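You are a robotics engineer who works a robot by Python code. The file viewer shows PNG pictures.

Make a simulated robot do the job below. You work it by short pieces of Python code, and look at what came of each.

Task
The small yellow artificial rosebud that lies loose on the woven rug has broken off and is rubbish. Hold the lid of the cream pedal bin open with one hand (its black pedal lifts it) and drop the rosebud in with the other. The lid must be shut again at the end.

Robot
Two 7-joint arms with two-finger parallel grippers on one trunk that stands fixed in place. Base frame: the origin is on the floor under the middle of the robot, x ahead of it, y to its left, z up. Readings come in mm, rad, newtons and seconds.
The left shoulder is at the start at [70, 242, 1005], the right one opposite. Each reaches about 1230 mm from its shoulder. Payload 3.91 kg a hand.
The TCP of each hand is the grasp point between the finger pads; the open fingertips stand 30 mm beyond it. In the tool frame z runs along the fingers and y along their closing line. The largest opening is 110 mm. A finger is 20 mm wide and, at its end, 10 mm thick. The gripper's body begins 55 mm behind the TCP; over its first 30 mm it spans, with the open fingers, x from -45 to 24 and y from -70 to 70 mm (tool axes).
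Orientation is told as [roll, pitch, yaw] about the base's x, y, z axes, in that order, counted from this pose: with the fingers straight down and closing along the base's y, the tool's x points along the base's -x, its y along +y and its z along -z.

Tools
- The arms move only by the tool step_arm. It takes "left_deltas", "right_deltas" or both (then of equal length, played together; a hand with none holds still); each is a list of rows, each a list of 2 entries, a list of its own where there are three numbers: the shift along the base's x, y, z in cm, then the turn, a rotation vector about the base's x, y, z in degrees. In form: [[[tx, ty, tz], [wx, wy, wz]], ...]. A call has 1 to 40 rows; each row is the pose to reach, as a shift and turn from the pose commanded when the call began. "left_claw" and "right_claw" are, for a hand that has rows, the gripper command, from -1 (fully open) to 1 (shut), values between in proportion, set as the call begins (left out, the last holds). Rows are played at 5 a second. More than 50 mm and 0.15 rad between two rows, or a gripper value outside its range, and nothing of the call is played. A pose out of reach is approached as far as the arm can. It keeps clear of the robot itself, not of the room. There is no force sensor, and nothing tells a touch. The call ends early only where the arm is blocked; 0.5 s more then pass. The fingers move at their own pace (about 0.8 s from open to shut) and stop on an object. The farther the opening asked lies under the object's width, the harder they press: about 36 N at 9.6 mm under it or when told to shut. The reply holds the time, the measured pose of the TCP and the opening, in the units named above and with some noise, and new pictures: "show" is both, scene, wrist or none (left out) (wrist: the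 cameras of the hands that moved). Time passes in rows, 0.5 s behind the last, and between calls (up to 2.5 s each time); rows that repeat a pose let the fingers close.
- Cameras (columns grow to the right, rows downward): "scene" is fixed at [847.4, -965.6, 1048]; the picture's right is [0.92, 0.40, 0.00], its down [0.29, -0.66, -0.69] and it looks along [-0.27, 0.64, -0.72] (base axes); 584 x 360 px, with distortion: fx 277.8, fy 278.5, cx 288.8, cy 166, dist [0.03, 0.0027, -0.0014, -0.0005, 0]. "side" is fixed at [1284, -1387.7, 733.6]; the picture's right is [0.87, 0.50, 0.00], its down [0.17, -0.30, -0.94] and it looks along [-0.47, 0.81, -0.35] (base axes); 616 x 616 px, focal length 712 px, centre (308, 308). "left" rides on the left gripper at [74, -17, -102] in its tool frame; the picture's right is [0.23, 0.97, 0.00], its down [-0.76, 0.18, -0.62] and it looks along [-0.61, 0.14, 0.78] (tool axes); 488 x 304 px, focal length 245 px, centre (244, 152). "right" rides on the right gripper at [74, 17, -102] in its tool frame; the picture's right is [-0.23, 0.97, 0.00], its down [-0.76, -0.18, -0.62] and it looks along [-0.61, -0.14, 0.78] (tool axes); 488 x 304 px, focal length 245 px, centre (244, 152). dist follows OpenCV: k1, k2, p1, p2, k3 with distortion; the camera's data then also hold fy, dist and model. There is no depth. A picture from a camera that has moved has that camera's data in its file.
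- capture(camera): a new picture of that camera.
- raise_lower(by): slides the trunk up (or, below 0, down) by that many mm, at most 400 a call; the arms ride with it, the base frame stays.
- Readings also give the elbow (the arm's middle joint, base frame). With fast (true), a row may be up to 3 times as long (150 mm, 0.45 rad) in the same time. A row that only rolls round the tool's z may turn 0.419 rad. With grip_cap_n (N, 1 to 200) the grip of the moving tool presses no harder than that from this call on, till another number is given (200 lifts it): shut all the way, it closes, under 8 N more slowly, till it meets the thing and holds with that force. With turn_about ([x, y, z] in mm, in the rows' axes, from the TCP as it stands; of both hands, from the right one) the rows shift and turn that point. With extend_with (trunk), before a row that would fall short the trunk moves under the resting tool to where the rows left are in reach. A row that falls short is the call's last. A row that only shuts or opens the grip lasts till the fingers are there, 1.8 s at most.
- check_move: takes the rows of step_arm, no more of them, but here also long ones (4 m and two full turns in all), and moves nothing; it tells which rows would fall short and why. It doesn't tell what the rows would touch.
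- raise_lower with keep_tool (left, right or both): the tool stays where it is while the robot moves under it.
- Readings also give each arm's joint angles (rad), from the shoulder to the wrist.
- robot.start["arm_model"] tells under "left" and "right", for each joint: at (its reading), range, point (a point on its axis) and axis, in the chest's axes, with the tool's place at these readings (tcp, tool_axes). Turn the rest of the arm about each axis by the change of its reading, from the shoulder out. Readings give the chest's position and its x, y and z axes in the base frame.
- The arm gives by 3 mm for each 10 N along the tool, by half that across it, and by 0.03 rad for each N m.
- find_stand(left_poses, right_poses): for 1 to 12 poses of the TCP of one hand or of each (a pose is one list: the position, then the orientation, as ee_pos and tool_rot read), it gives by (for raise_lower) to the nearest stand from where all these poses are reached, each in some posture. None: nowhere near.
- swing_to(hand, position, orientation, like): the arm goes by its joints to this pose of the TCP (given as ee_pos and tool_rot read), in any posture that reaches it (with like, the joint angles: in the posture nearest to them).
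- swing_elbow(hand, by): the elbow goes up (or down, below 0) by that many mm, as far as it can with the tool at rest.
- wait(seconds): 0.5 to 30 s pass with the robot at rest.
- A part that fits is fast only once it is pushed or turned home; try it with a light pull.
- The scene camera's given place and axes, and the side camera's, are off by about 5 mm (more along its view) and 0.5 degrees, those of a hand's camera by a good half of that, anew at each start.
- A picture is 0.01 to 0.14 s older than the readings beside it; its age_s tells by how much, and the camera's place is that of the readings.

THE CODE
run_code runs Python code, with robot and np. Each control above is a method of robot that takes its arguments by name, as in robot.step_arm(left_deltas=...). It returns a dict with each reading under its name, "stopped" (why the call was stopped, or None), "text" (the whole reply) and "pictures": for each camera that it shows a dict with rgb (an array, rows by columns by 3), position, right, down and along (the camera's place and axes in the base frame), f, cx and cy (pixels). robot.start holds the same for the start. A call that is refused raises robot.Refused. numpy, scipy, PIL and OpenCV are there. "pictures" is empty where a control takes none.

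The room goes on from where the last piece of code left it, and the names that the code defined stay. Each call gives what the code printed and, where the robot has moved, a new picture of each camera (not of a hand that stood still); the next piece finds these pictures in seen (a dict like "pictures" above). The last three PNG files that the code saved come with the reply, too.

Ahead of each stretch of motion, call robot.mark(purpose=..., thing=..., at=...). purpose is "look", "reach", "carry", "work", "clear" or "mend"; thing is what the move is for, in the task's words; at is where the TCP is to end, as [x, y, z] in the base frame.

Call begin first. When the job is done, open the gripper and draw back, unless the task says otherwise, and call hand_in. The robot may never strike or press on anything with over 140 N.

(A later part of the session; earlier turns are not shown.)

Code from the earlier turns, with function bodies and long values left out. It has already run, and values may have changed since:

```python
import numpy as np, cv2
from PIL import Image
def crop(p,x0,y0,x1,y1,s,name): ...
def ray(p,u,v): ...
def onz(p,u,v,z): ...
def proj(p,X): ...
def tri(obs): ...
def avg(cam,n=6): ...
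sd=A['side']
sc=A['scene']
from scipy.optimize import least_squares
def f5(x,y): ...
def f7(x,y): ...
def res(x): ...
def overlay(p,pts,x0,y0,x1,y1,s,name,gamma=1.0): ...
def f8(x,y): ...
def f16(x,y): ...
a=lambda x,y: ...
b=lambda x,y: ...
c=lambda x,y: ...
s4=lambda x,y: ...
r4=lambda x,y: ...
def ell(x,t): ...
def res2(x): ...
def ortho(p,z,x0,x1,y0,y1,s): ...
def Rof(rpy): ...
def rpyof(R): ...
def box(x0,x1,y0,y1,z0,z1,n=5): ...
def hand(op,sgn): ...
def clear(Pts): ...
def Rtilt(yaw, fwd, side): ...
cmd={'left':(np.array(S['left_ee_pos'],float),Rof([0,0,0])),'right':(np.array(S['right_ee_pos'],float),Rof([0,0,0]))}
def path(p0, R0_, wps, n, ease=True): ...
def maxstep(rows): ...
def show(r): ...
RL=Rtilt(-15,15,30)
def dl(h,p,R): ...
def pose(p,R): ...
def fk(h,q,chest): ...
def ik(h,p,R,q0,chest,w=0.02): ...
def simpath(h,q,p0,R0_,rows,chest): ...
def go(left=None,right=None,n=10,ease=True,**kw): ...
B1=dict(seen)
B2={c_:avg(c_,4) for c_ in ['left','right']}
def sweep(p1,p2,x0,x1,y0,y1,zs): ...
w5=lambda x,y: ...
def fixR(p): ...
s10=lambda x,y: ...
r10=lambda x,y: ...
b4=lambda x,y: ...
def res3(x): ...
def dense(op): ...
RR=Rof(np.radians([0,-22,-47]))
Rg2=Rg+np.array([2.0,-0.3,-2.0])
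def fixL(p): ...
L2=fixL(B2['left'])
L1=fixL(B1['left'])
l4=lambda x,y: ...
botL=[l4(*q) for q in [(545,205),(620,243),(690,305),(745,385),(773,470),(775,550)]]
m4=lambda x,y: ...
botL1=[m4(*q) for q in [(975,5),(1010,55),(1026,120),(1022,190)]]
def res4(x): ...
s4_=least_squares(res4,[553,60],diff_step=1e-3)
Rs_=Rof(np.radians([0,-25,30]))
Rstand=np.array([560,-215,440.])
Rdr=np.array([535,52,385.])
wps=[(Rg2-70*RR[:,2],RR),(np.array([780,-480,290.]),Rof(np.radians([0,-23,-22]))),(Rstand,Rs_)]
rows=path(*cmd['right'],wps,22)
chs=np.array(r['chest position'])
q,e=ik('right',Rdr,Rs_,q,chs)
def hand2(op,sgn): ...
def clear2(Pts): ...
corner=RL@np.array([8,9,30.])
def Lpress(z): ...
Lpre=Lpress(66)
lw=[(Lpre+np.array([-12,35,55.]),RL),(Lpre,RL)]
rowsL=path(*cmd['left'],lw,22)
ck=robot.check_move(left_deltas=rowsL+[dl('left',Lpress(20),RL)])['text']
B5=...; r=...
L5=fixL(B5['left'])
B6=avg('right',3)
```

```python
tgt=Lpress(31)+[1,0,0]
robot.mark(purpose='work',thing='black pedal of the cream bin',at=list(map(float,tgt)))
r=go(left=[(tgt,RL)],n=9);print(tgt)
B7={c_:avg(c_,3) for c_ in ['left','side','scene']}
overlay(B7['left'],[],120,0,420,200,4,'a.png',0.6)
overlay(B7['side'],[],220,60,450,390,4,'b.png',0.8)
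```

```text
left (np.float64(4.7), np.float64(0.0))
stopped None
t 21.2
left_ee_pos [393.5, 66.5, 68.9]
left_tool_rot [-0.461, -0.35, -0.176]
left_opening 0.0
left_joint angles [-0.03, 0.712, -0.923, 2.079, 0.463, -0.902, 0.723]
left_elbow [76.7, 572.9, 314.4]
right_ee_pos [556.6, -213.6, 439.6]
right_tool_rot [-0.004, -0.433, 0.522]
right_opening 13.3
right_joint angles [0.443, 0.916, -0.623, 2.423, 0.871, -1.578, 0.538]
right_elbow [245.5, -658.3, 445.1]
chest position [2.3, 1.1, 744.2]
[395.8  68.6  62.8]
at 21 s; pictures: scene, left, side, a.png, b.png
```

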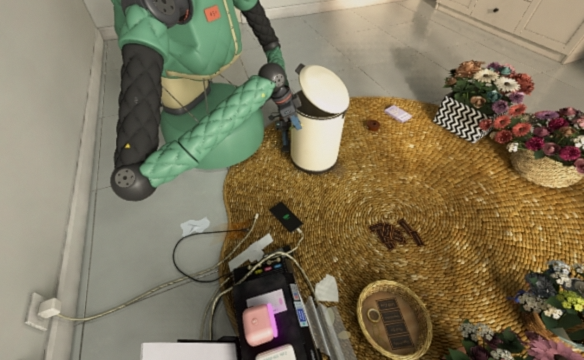

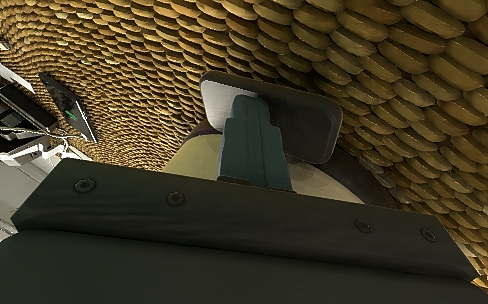

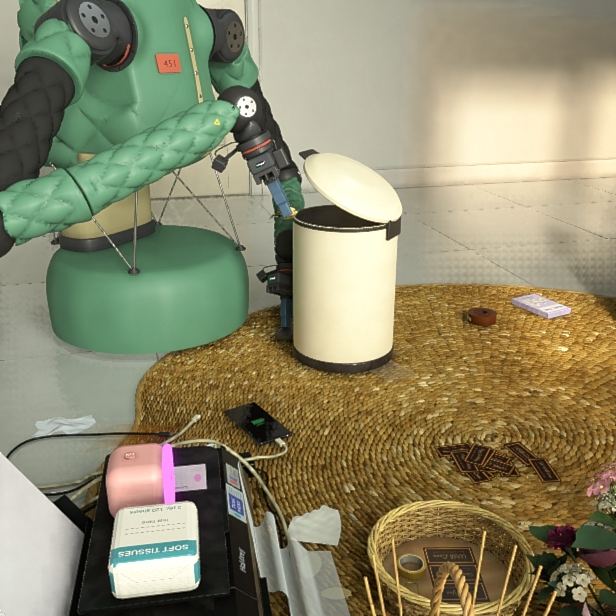

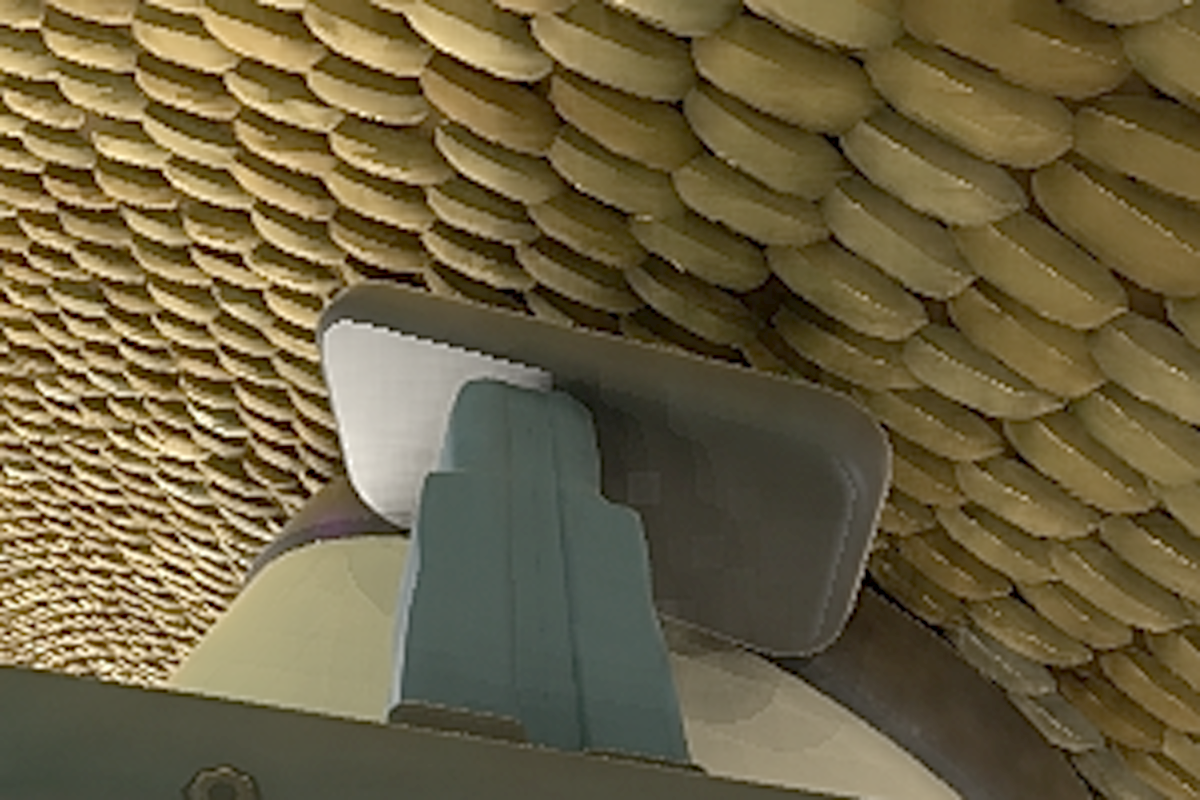

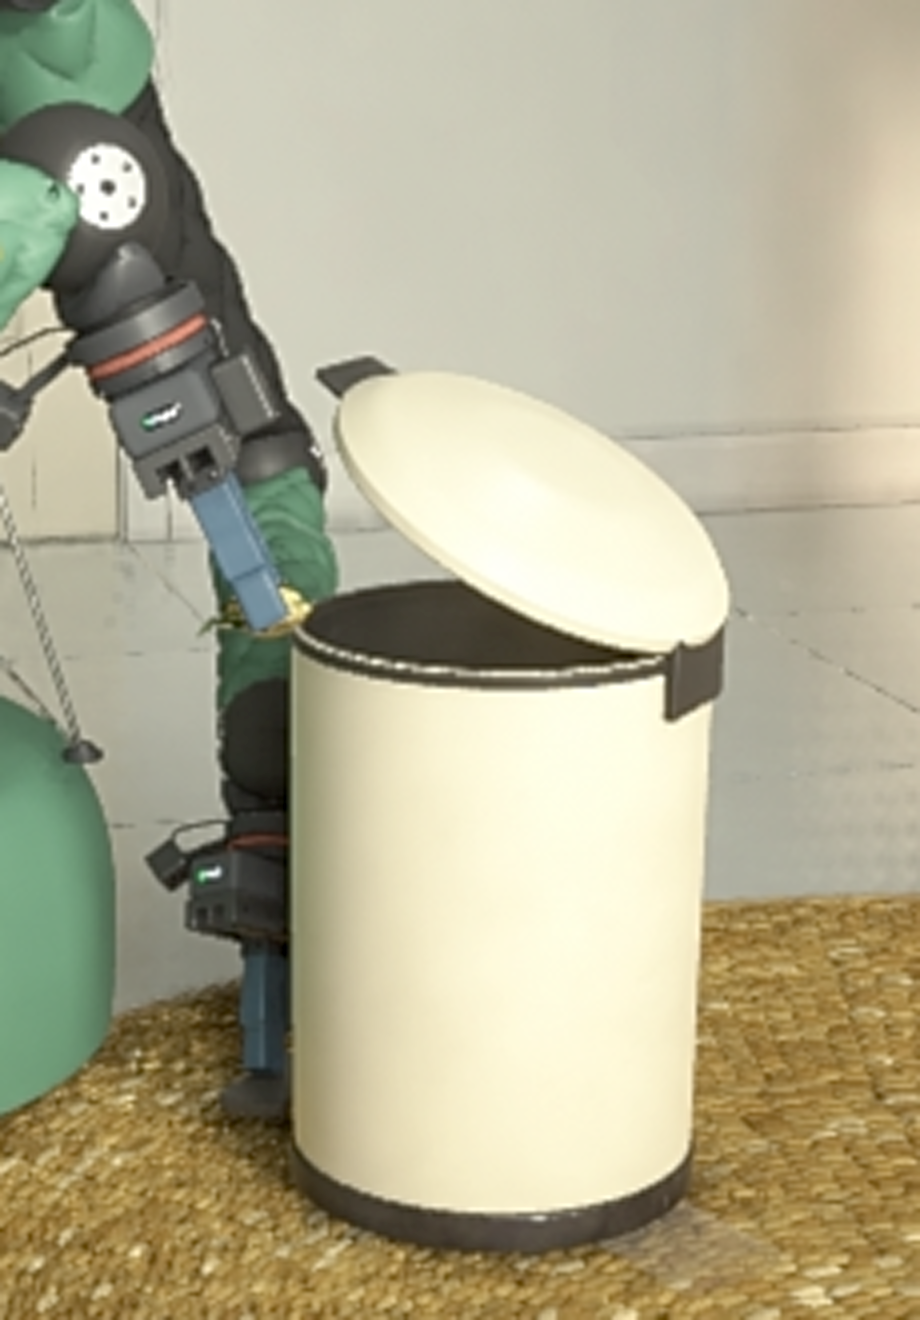

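```python
L7=fixL(B7['left'])
def ony(p,u,v,y):
    o,d=ray(p,u,v); return o+d*(y-o[1])/d[1]
for nm,p,qs in [('before',L5,[(380,275),(882,410),(825,568)]),('now',L7,[(322,335),(855,485),(790,655)])]:
    print(nm,ony(p,*l4(*qs[0]),17.8),ony(p,*l4(*qs[1]),102.5),ony(p,*l4(*qs[2]),99.7))
def lidang(u,v):
    X=ony(sd,u,v,19.0); h=np.array([676,366.]);a0=np.arctan2(371-h[1],h[0]-414)
    return X,np.degrees(np.arctan2(X[2]-h[1],h[0]-X[0])-a0),np.hypot(X[2]-h[1],h[0]-X[0])
print(lidang(220+317/4-.5,60+374/4-.5))
print(r['left_ee_pos']+Rof(r['left_tool_rot'])@np.array([8,9,30.]))
```

```text
before [391.1  17.8  54.3] [391.3 102.5  55.9] [432.9  99.7  49.6]
now [391.1  17.8  39.6] [396.3 102.5  33.9] [435.1  99.7  36. ]
(array([453. ,  19. , 501.8]), np.float64(30.243063112642226), np.float64(261.0521169484661))
[395.6  60.8  37.2]
at 21 s; pictures: none, as the robot has not moved
```

```python
tgt=Lpress(14)+[3,0,0]
robot.mark(purpose='work',thing='black pedal of the cream bin',at=list(map(float,tgt)))
r=go(left=[(tgt,RL)],n=6);print(tgt)
print(r['left_ee_pos']+Rof(r['left_tool_rot'])@np.array([8,9,30.]))
B8={c_:avg(c_,3) for c_ in ['left','side','scene','right']}
overlay(B8['left'],[],120,0,420,200,4,'a.png',0.6)
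overlay(B8['side'],[],220,60,450,390,4,'b.png',0.8)
```

```text
left (np.float64(3.4), np.float64(0.0))
stopped None
t 22.7
left_ee_pos [395.3, 68.6, 51.7]
left_tool_rot [-0.457, -0.349, -0.181]
left_opening 0.0
left_joint angles [-0.03, 0.702, -0.93, 2.042, 0.464, -0.876, 0.709]
left_elbow [78.5, 567.2, 313.0]
right_ee_pos [556.6, -213.6, 439.9]
right_tool_rot [-0.004, -0.433, 0.522]
right_opening 13.3
right_joint angles [0.443, 0.916, -0.623, 2.423, 0.871, -1.578, 0.538]
right_elbow [247.6, -656.7, 446.1]
chest position [2.3, 1.1, 744.3]
[397.8  68.6  45.8]
[397.4  63.   19.9]
at 23 s; pictures: scene, left, side, a.png, b.png
```

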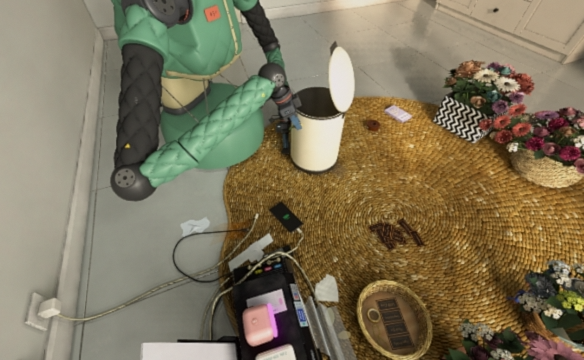

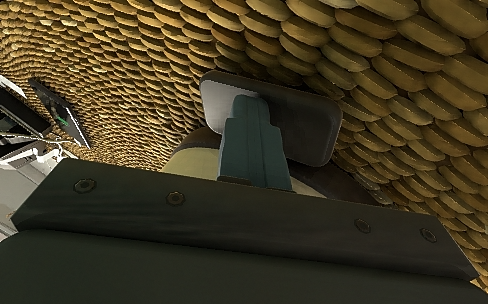

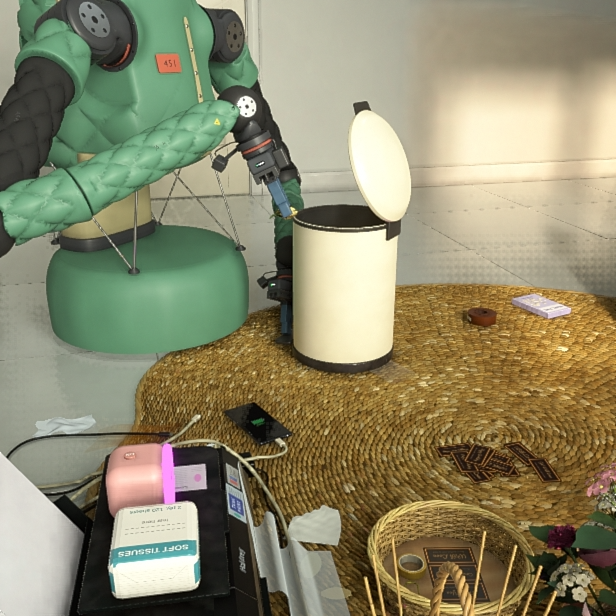

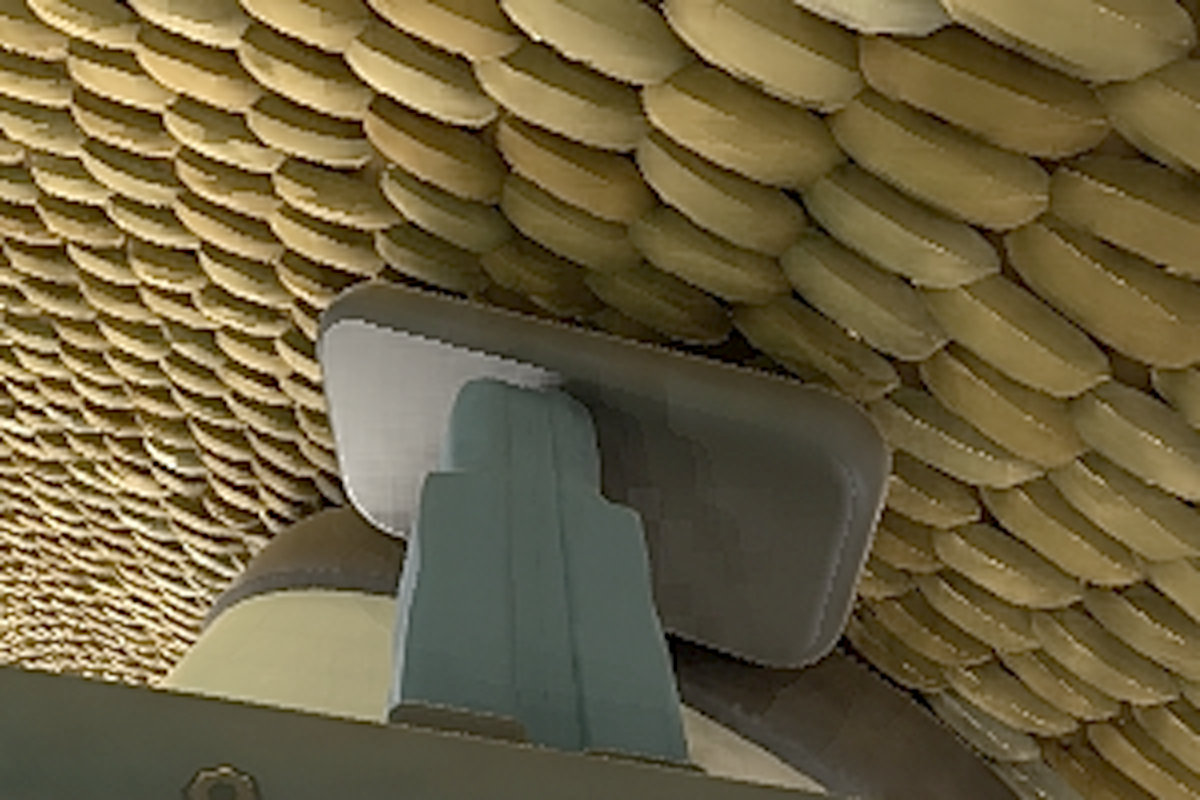

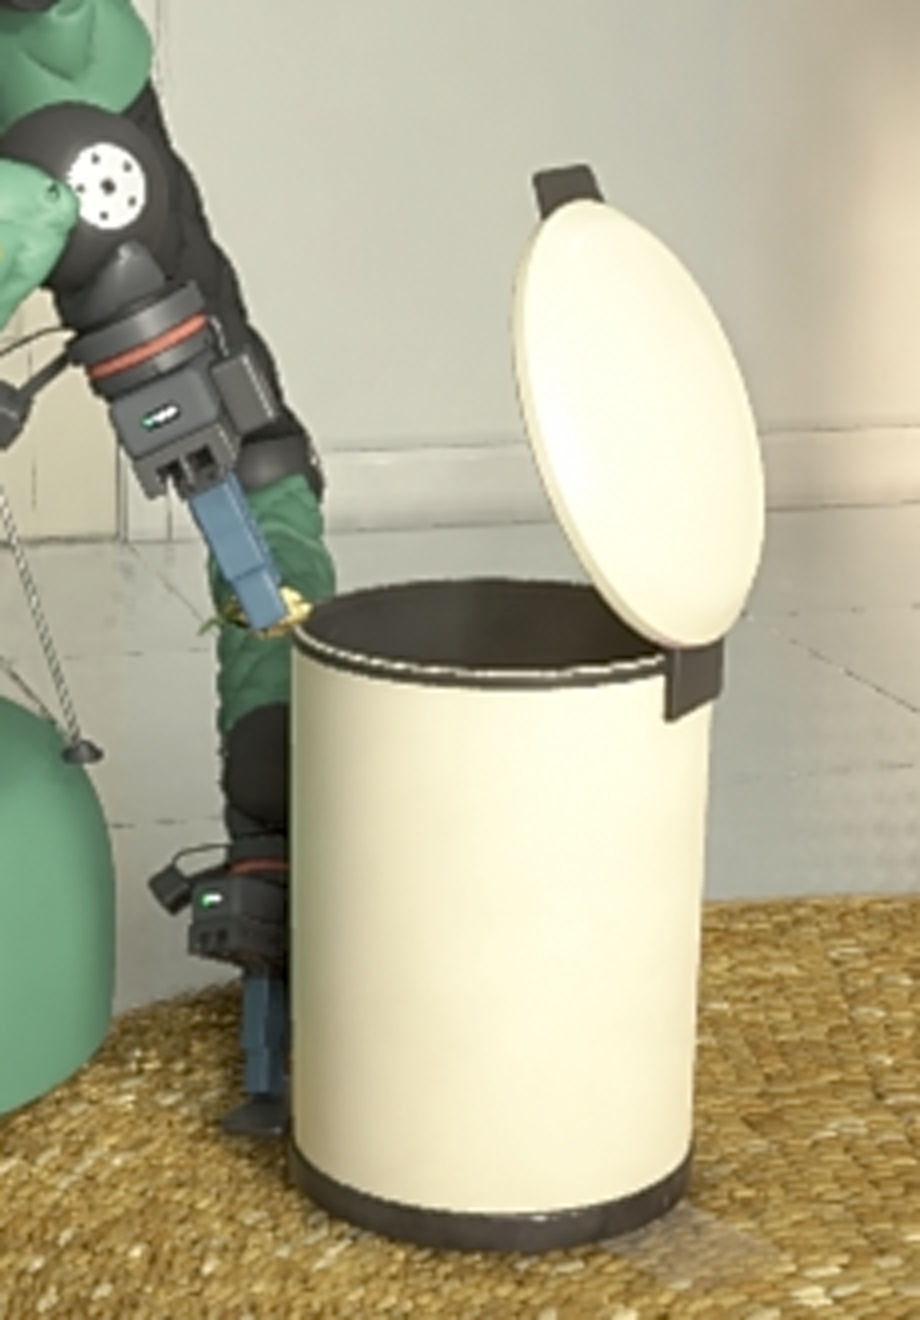

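```python
print(lidang(220+532/4-.5,60+173/4-.5))
Rdr=np.array([535,52,380.])
wps=[(np.array([545,-45,438.]),Rs_),(Rdr,Rs_)]
rows=path(*cmd['right'],wps,12)
Hh=np.vstack([hand2(13,1),dense(13),box(-15,35,-10,35,10,42)])
th=np.radians(69);nrm=np.array([-np.sin(th),0,-np.cos(th)])
t=np.linspace(0,2*np.pi,200);RIM=np.stack([557+120*np.cos(t),59+120*np.sin(t),360+0*t],1)
print('lid',min(((Hh@Rs_.T+cmd['right'][0]+10*np.array(q[0])-[678,59,366])@nrm).min() for q in rows),'rim',min(np.linalg.norm((Hh@Rs_.T+cmd['right'][0]+10*np.array(q[0]))[:,None]-RIM[None],axis=2).min() for q in rows))
ck=robot.check_move(right_deltas=rows)['text'];print(ck)
if ck.startswith('every'):
    robot.mark(purpose='carry',thing='yellow rosebud into the open pedal bin',at=list(map(float,Rdr)))
    r=go(right=wps,n=12)
```

```text
(array([586.1,  19. , 616.4]), np.float64(69.15146497092705), np.float64(266.06945965078216))
lid 30.099740014267155 rim 25.18440315934163
every row is in reach
right (np.float64(29.2), np.float64(0.0))
stopped None
t 25.5
left_ee_pos [395.4, 68.6, 51.7]
left_tool_rot [-0.46, -0.348, -0.176]
left_opening 0.0
left_joint angles [-0.03, 0.702, -0.93, 2.044, 0.464, -0.878, 0.709]
left_elbow [78.5, 567.2, 313.0]
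right_ee_pos [534.5, 52.5, 380.3]
right_tool_rot [-0.004, -0.433, 0.522]
right_opening 13.3
right_joint angles [0.572, 0.394, -1.03, 2.274, 0.473, -1.799, 0.752]
right_elbow [363.4, -422.8, 327.3]
chest position [2.7, 1.7, 744.8]
at 26 s; pictures: scene, right, side
```

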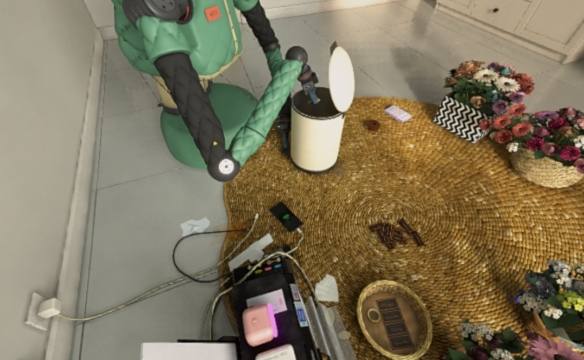

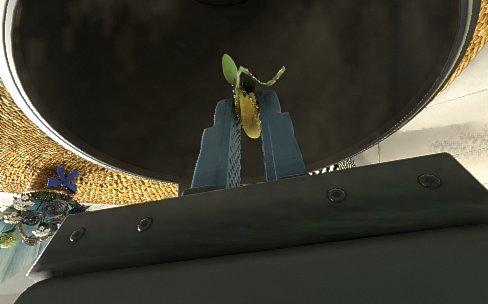

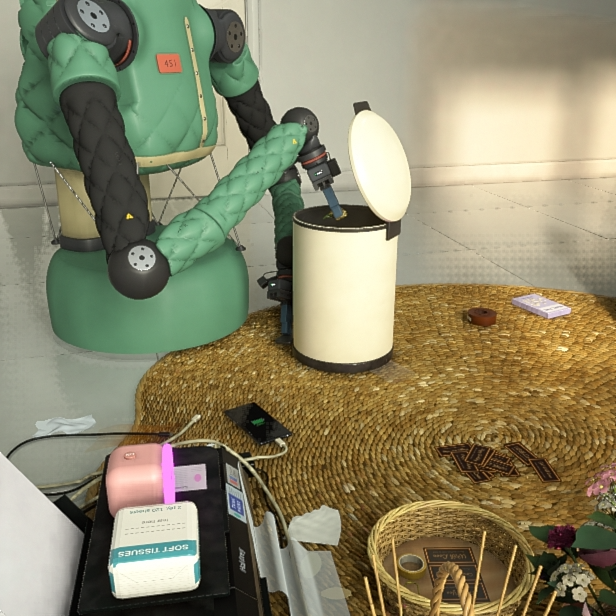

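```python
robot.mark(purpose='clear',thing='yellow rosebud, dropped into the bin',at=list(map(float,Rdr)))
r=robot.step_arm(right_deltas=[[[0,0,0],[0,0,0]]],right_claw=-1);show(r)
B9=avg('right',4)
overlay(B9,[],0,0,488,220,3,'a.png',0.45)
```

```text
stopped None
t 26.7
left_ee_pos [395.4, 68.6, 51.7]
left_tool_rot [-0.458, -0.348, -0.176]
left_opening 0.0
left_joint angles [-0.03, 0.702, -0.93, 2.044, 0.464, -0.878, 0.709]
left_elbow [81.2, 567.6, 313.2]
right_ee_pos [534.6, 51.0, 379.3]
right_tool_rot [-0.008, -0.438, 0.524]
right_opening 109.8
right_joint angles [0.571, 0.398, -1.031, 2.278, 0.466, -1.796, 0.752]
right_elbow [363.0, -422.1, 322.9]
chest position [2.6, 1.8, 744.8]
at 27 s; pictures: scene, right, side, a.png
```

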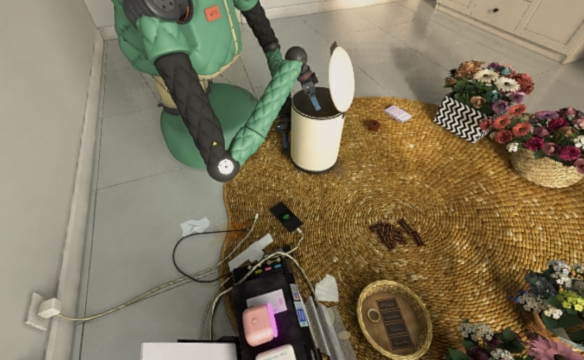

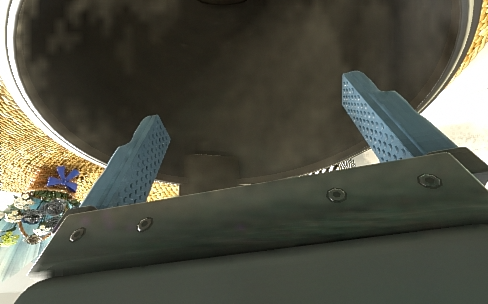

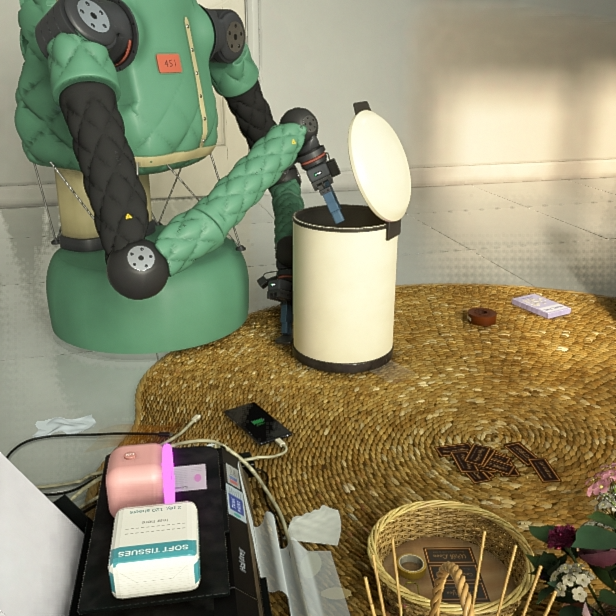

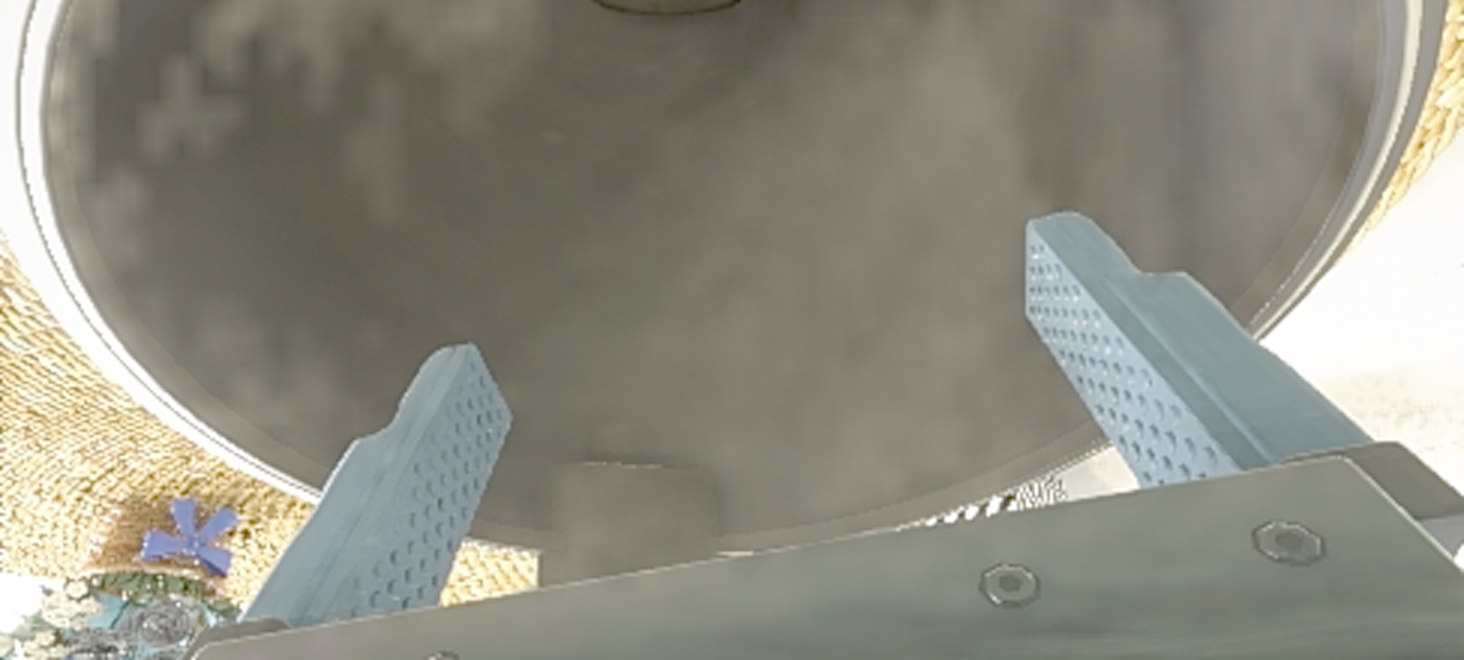

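```python
Rout=np.array([560,-260,450.])
wps=[(np.array([522,25,437.]),Rs_),(np.array([535,-70,450.]),Rs_),(Rout,Rs_)]
rowsR=path(*cmd['right'],wps,13)
Hh=np.vstack([hand2(110,1),dense(110)])
print('lid',min(((Hh@Rs_.T+cmd['right'][0]+10*np.array(q[0])-[678,59,366])@nrm).min() for q in rowsR[:8]),'rim',min(np.linalg.norm((Hh@Rs_.T+cmd['right'][0]+10*np.array(q[0]))[:,None]-RIM[None],axis=2).min() for q in rowsR))
Lup=Lpress(72)
rowsL=path(*cmd['left'],[(Lup,RL)],13)
Z=[[0,0,0],[0,0,0]]
rowsL=[Z]*11+rowsL; rowsR=rowsR+[rowsR[-1]]*11
ck=robot.check_move(left_deltas=rowsL,right_deltas=rowsR)['text'];print(ck,maxstep(rowsR),maxstep(rowsL))
if ck.startswith('every'):
    robot.mark(purpose='clear',thing='right hand out of the bin, then the black pedal let up so the lid shuts',at=list(map(float,Rout)))
    r=robot.step_arm(left_deltas=rowsL,right_deltas=rowsR);show(r)
    cmd['left']=(Lup,RL);cmd['right']=(Rout,Rs_)
```

```text
lid 41.22823648564966 rim 45.16780964329945
every row is in reach (np.float64(35.9), np.float64(0.0)) (np.float64(5.4), np.float64(0.0))
stopped None
t 31.8
left_ee_pos [393.3, 67.8, 107.4]
left_tool_rot [-0.451, -0.354, -0.179]
left_opening 0.0
left_joint angles [-0.019, 0.731, -0.916, 2.157, 0.461, -0.967, 0.757]
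left_elbow [83.1, 583.6, 319.4]
right_ee_pos [560.3, -257.1, 449.9]
right_tool_rot [-0.004, -0.438, 0.525]
right_opening 109.8
right_joint angles [0.517, 1.1, -0.691, 2.421, 0.974, -1.419, 0.548]
right_elbow [227.7, -717.0, 528.0]
chest position [2.9, -0.4, 744.3]
at 32 s; pictures: scene, right, left, side
```

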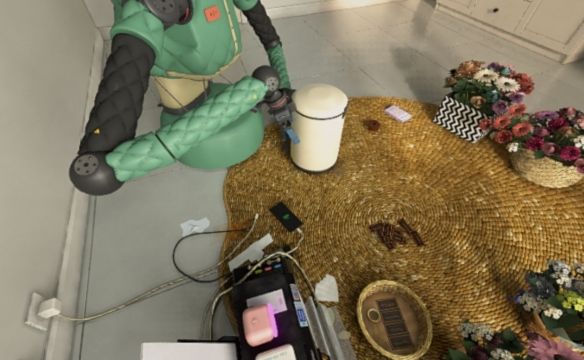

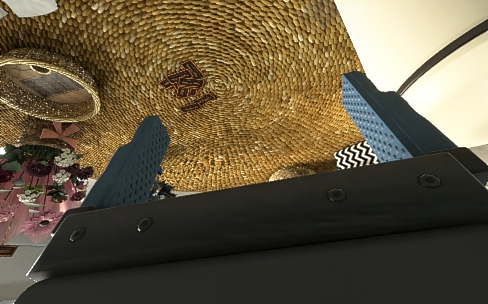

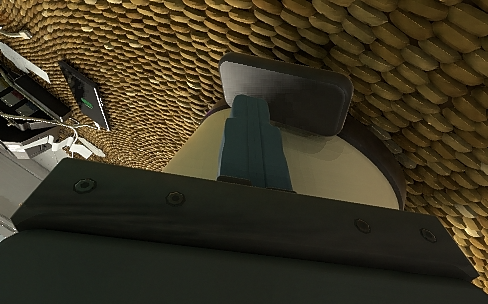

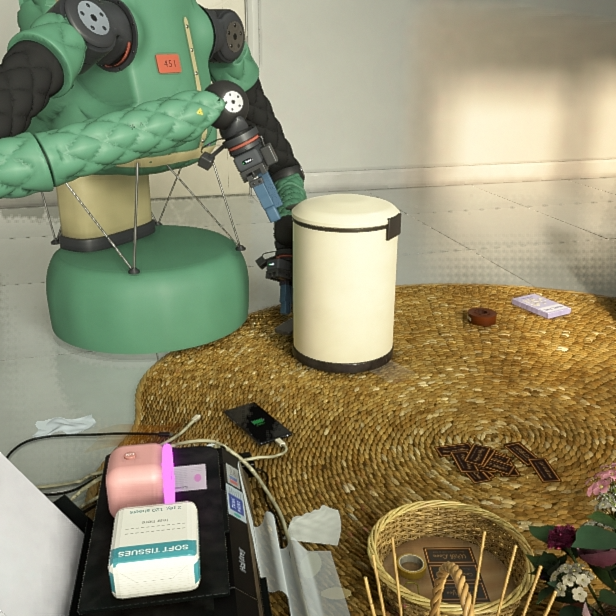

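```python
Lout=np.array([385,290,215.])
lw=[(Lup+np.array([-14,50,55.]),RL),(Lout,RL)]
rowsL=path(*cmd['left'],lw,10)
print(np.min([clear2(np.vstack([hand2(0,-1),dense(110)])@RL.T+cmd['left'][0]+10*np.array(q[0])) for q in rowsL],0))
ck=robot.check_move(left_deltas=rowsL)['text'];print(ck)
if ck.startswith('every'):
    robot.mark(purpose='clear',thing='left hand away from the black pedal',at=list(map(float,Lout)))
    r=go(left=lw,n=10,left_claw=-1)
    Fz={c_:avg(c_,5) for c_ in ['side','scene']}
    cr=lambda p,x0,y0,x1,y1,s:cv2.resize(p['rgb'][y0:y1,x0:x1],None,fx=s,fy=s,interpolation=cv2.INTER_CUBIC)
    Image.fromarray(np.hstack([cr(sd,250,170,430,400,4),cr(Fz['side'],250,170,430,400,4)])).save('a.png')
    Image.fromarray(np.hstack([cr(sd,220,470,480,616,3),cr(Fz['side'],220,470,480,616,3)])).save('b.png')
    d=np.abs(cv2.GaussianBlur(sc['rgb'],(0,0),1).astype(float)-cv2.GaussianBlur(Fz['scene']['rgb'],(0,0),1)).max(2)
    Image.fromarray(cv2.resize(np.clip(d*4,0,255).astype(np.uint8),None,fx=2,fy=2)).save('c.png')
```

```text
[14.6 25.6 58. ]
every row is in reach
left (np.float64(32.6), np.float64(0.0))
stopped None
t 34.3
left_ee_pos [385.3, 291.3, 217.1]
left_tool_rot [-0.455, -0.35, -0.18]
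left_opening 109.6
left_joint angles [-0.117, 1.309, -0.737, 2.34, 0.841, -0.656, 0.691]
left_elbow [80.1, 759.2, 577.4]
right_ee_pos [560.3, -256.6, 450.0]
right_tool_rot [-0.004, -0.438, 0.525]
right_opening 109.8
right_joint angles [0.517, 1.101, -0.691, 2.421, 0.974, -1.419, 0.548]
right_elbow [227.7, -717.0, 528.0]
chest position [2.7, 0.5, 744.0]
at 34 s; pictures: scene, left, side, a.png, b.png, c.png
```

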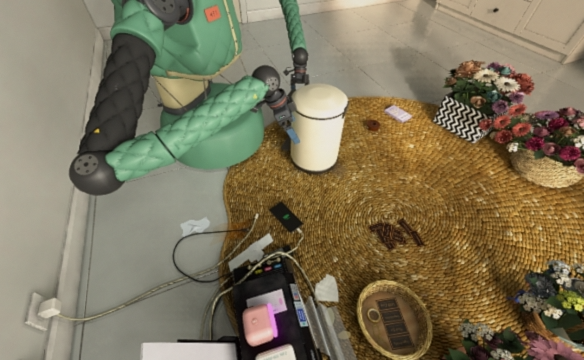

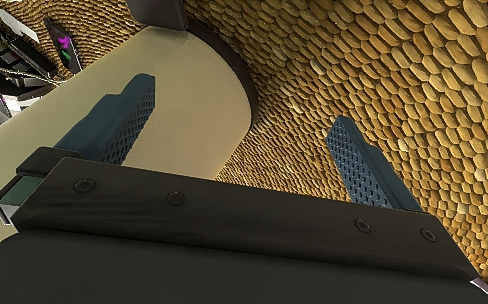

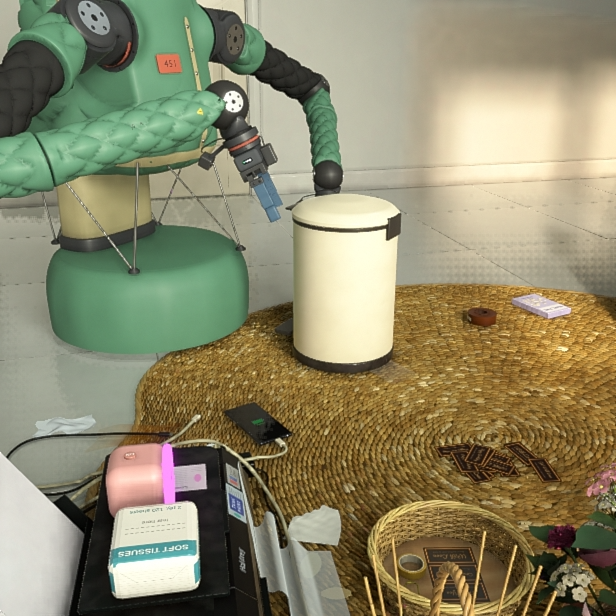

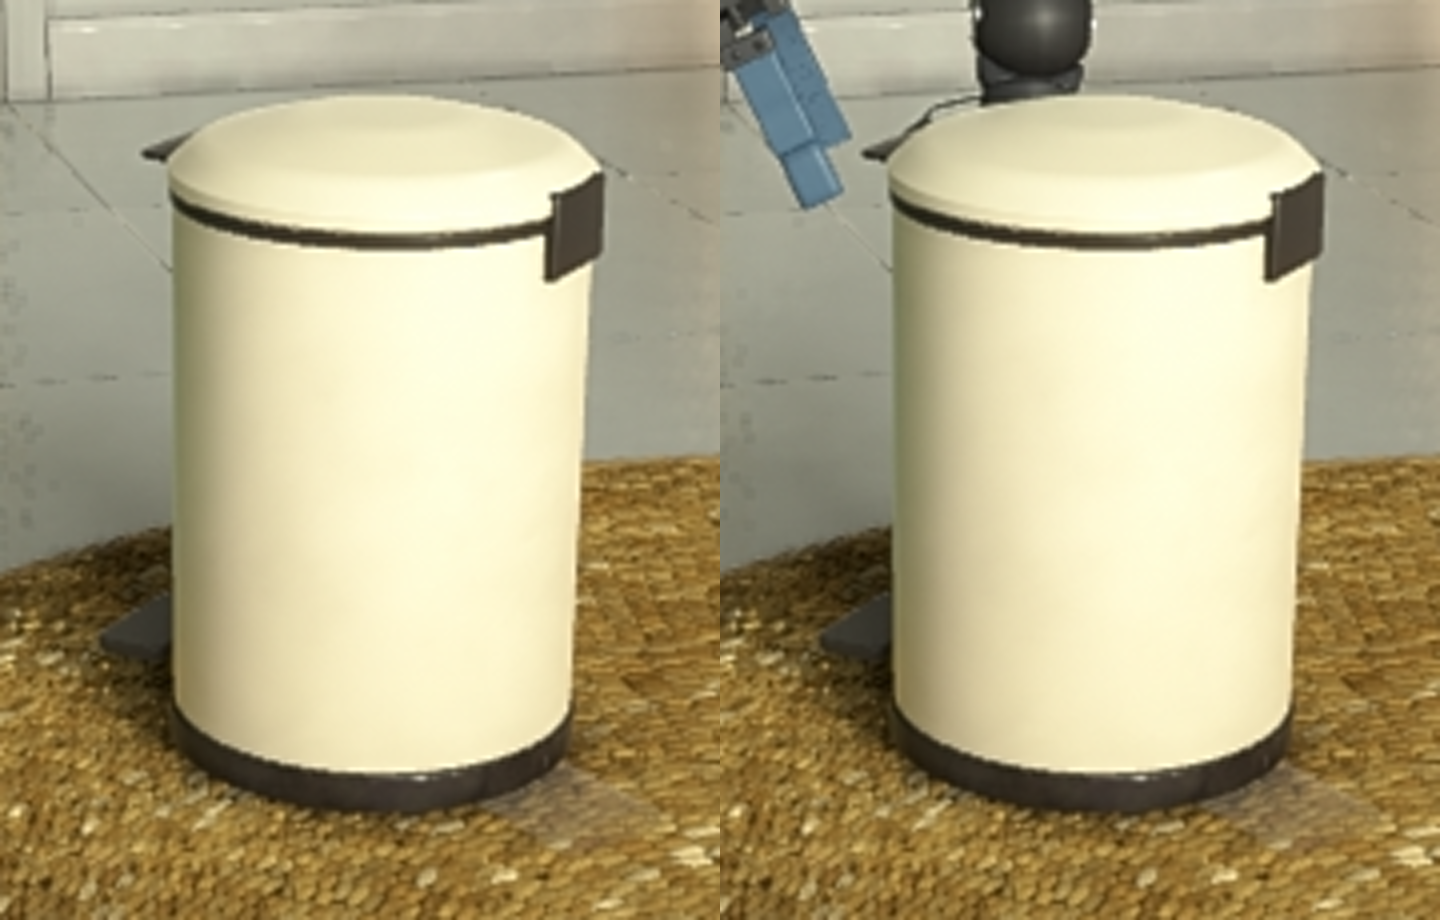

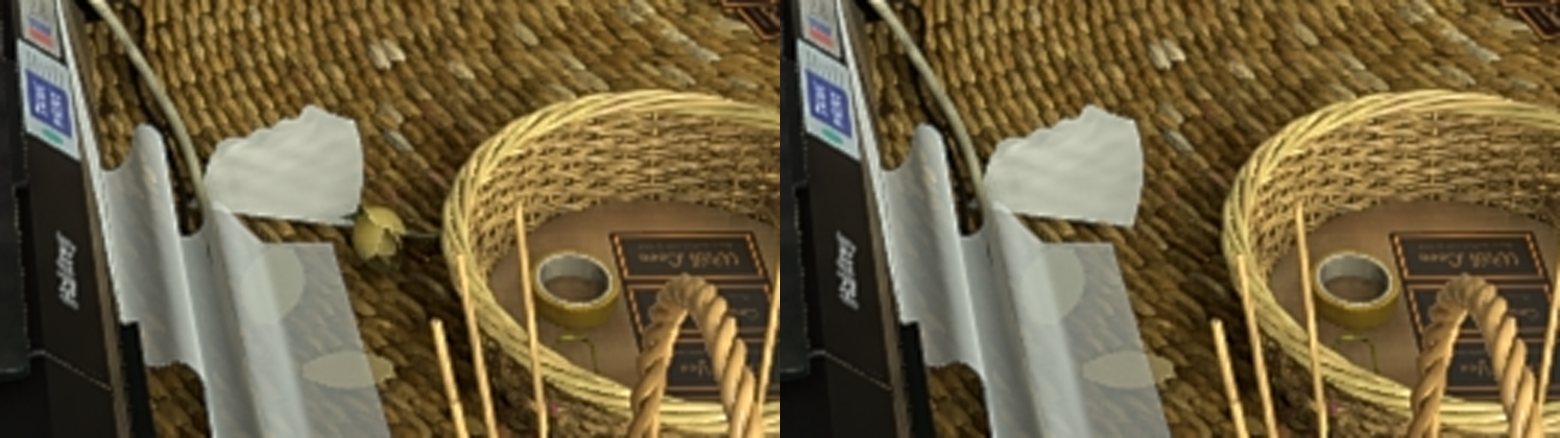

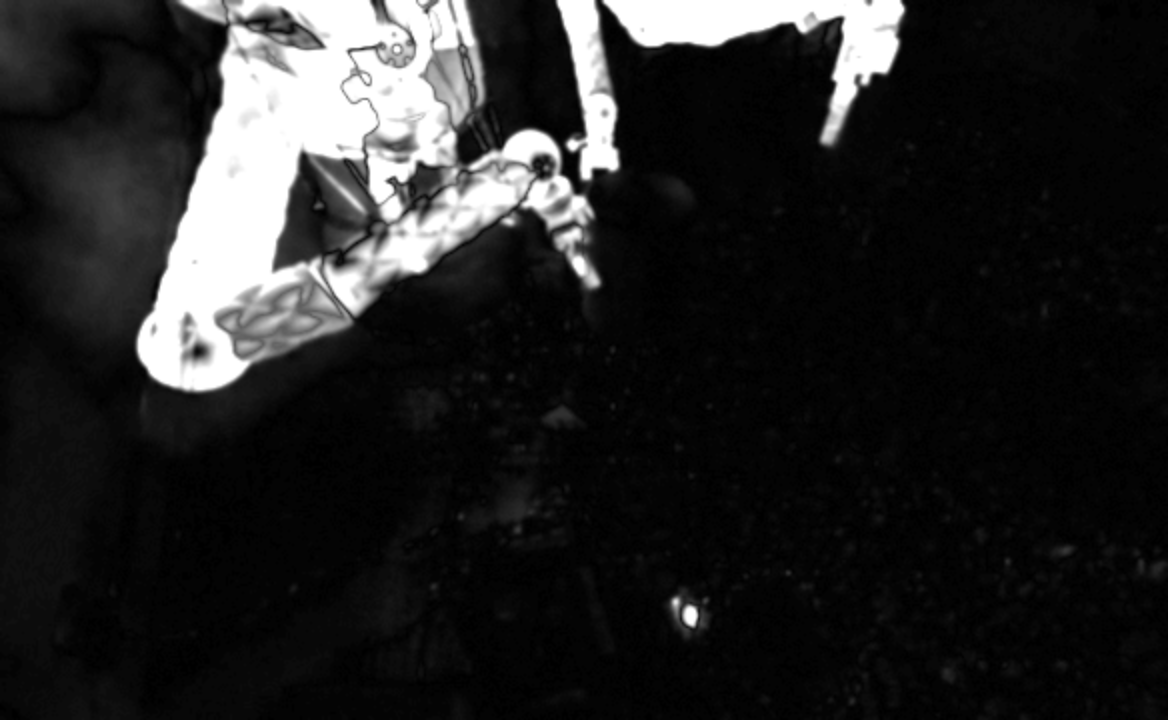

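Request:
hand_in()

```text
Handed in.
```

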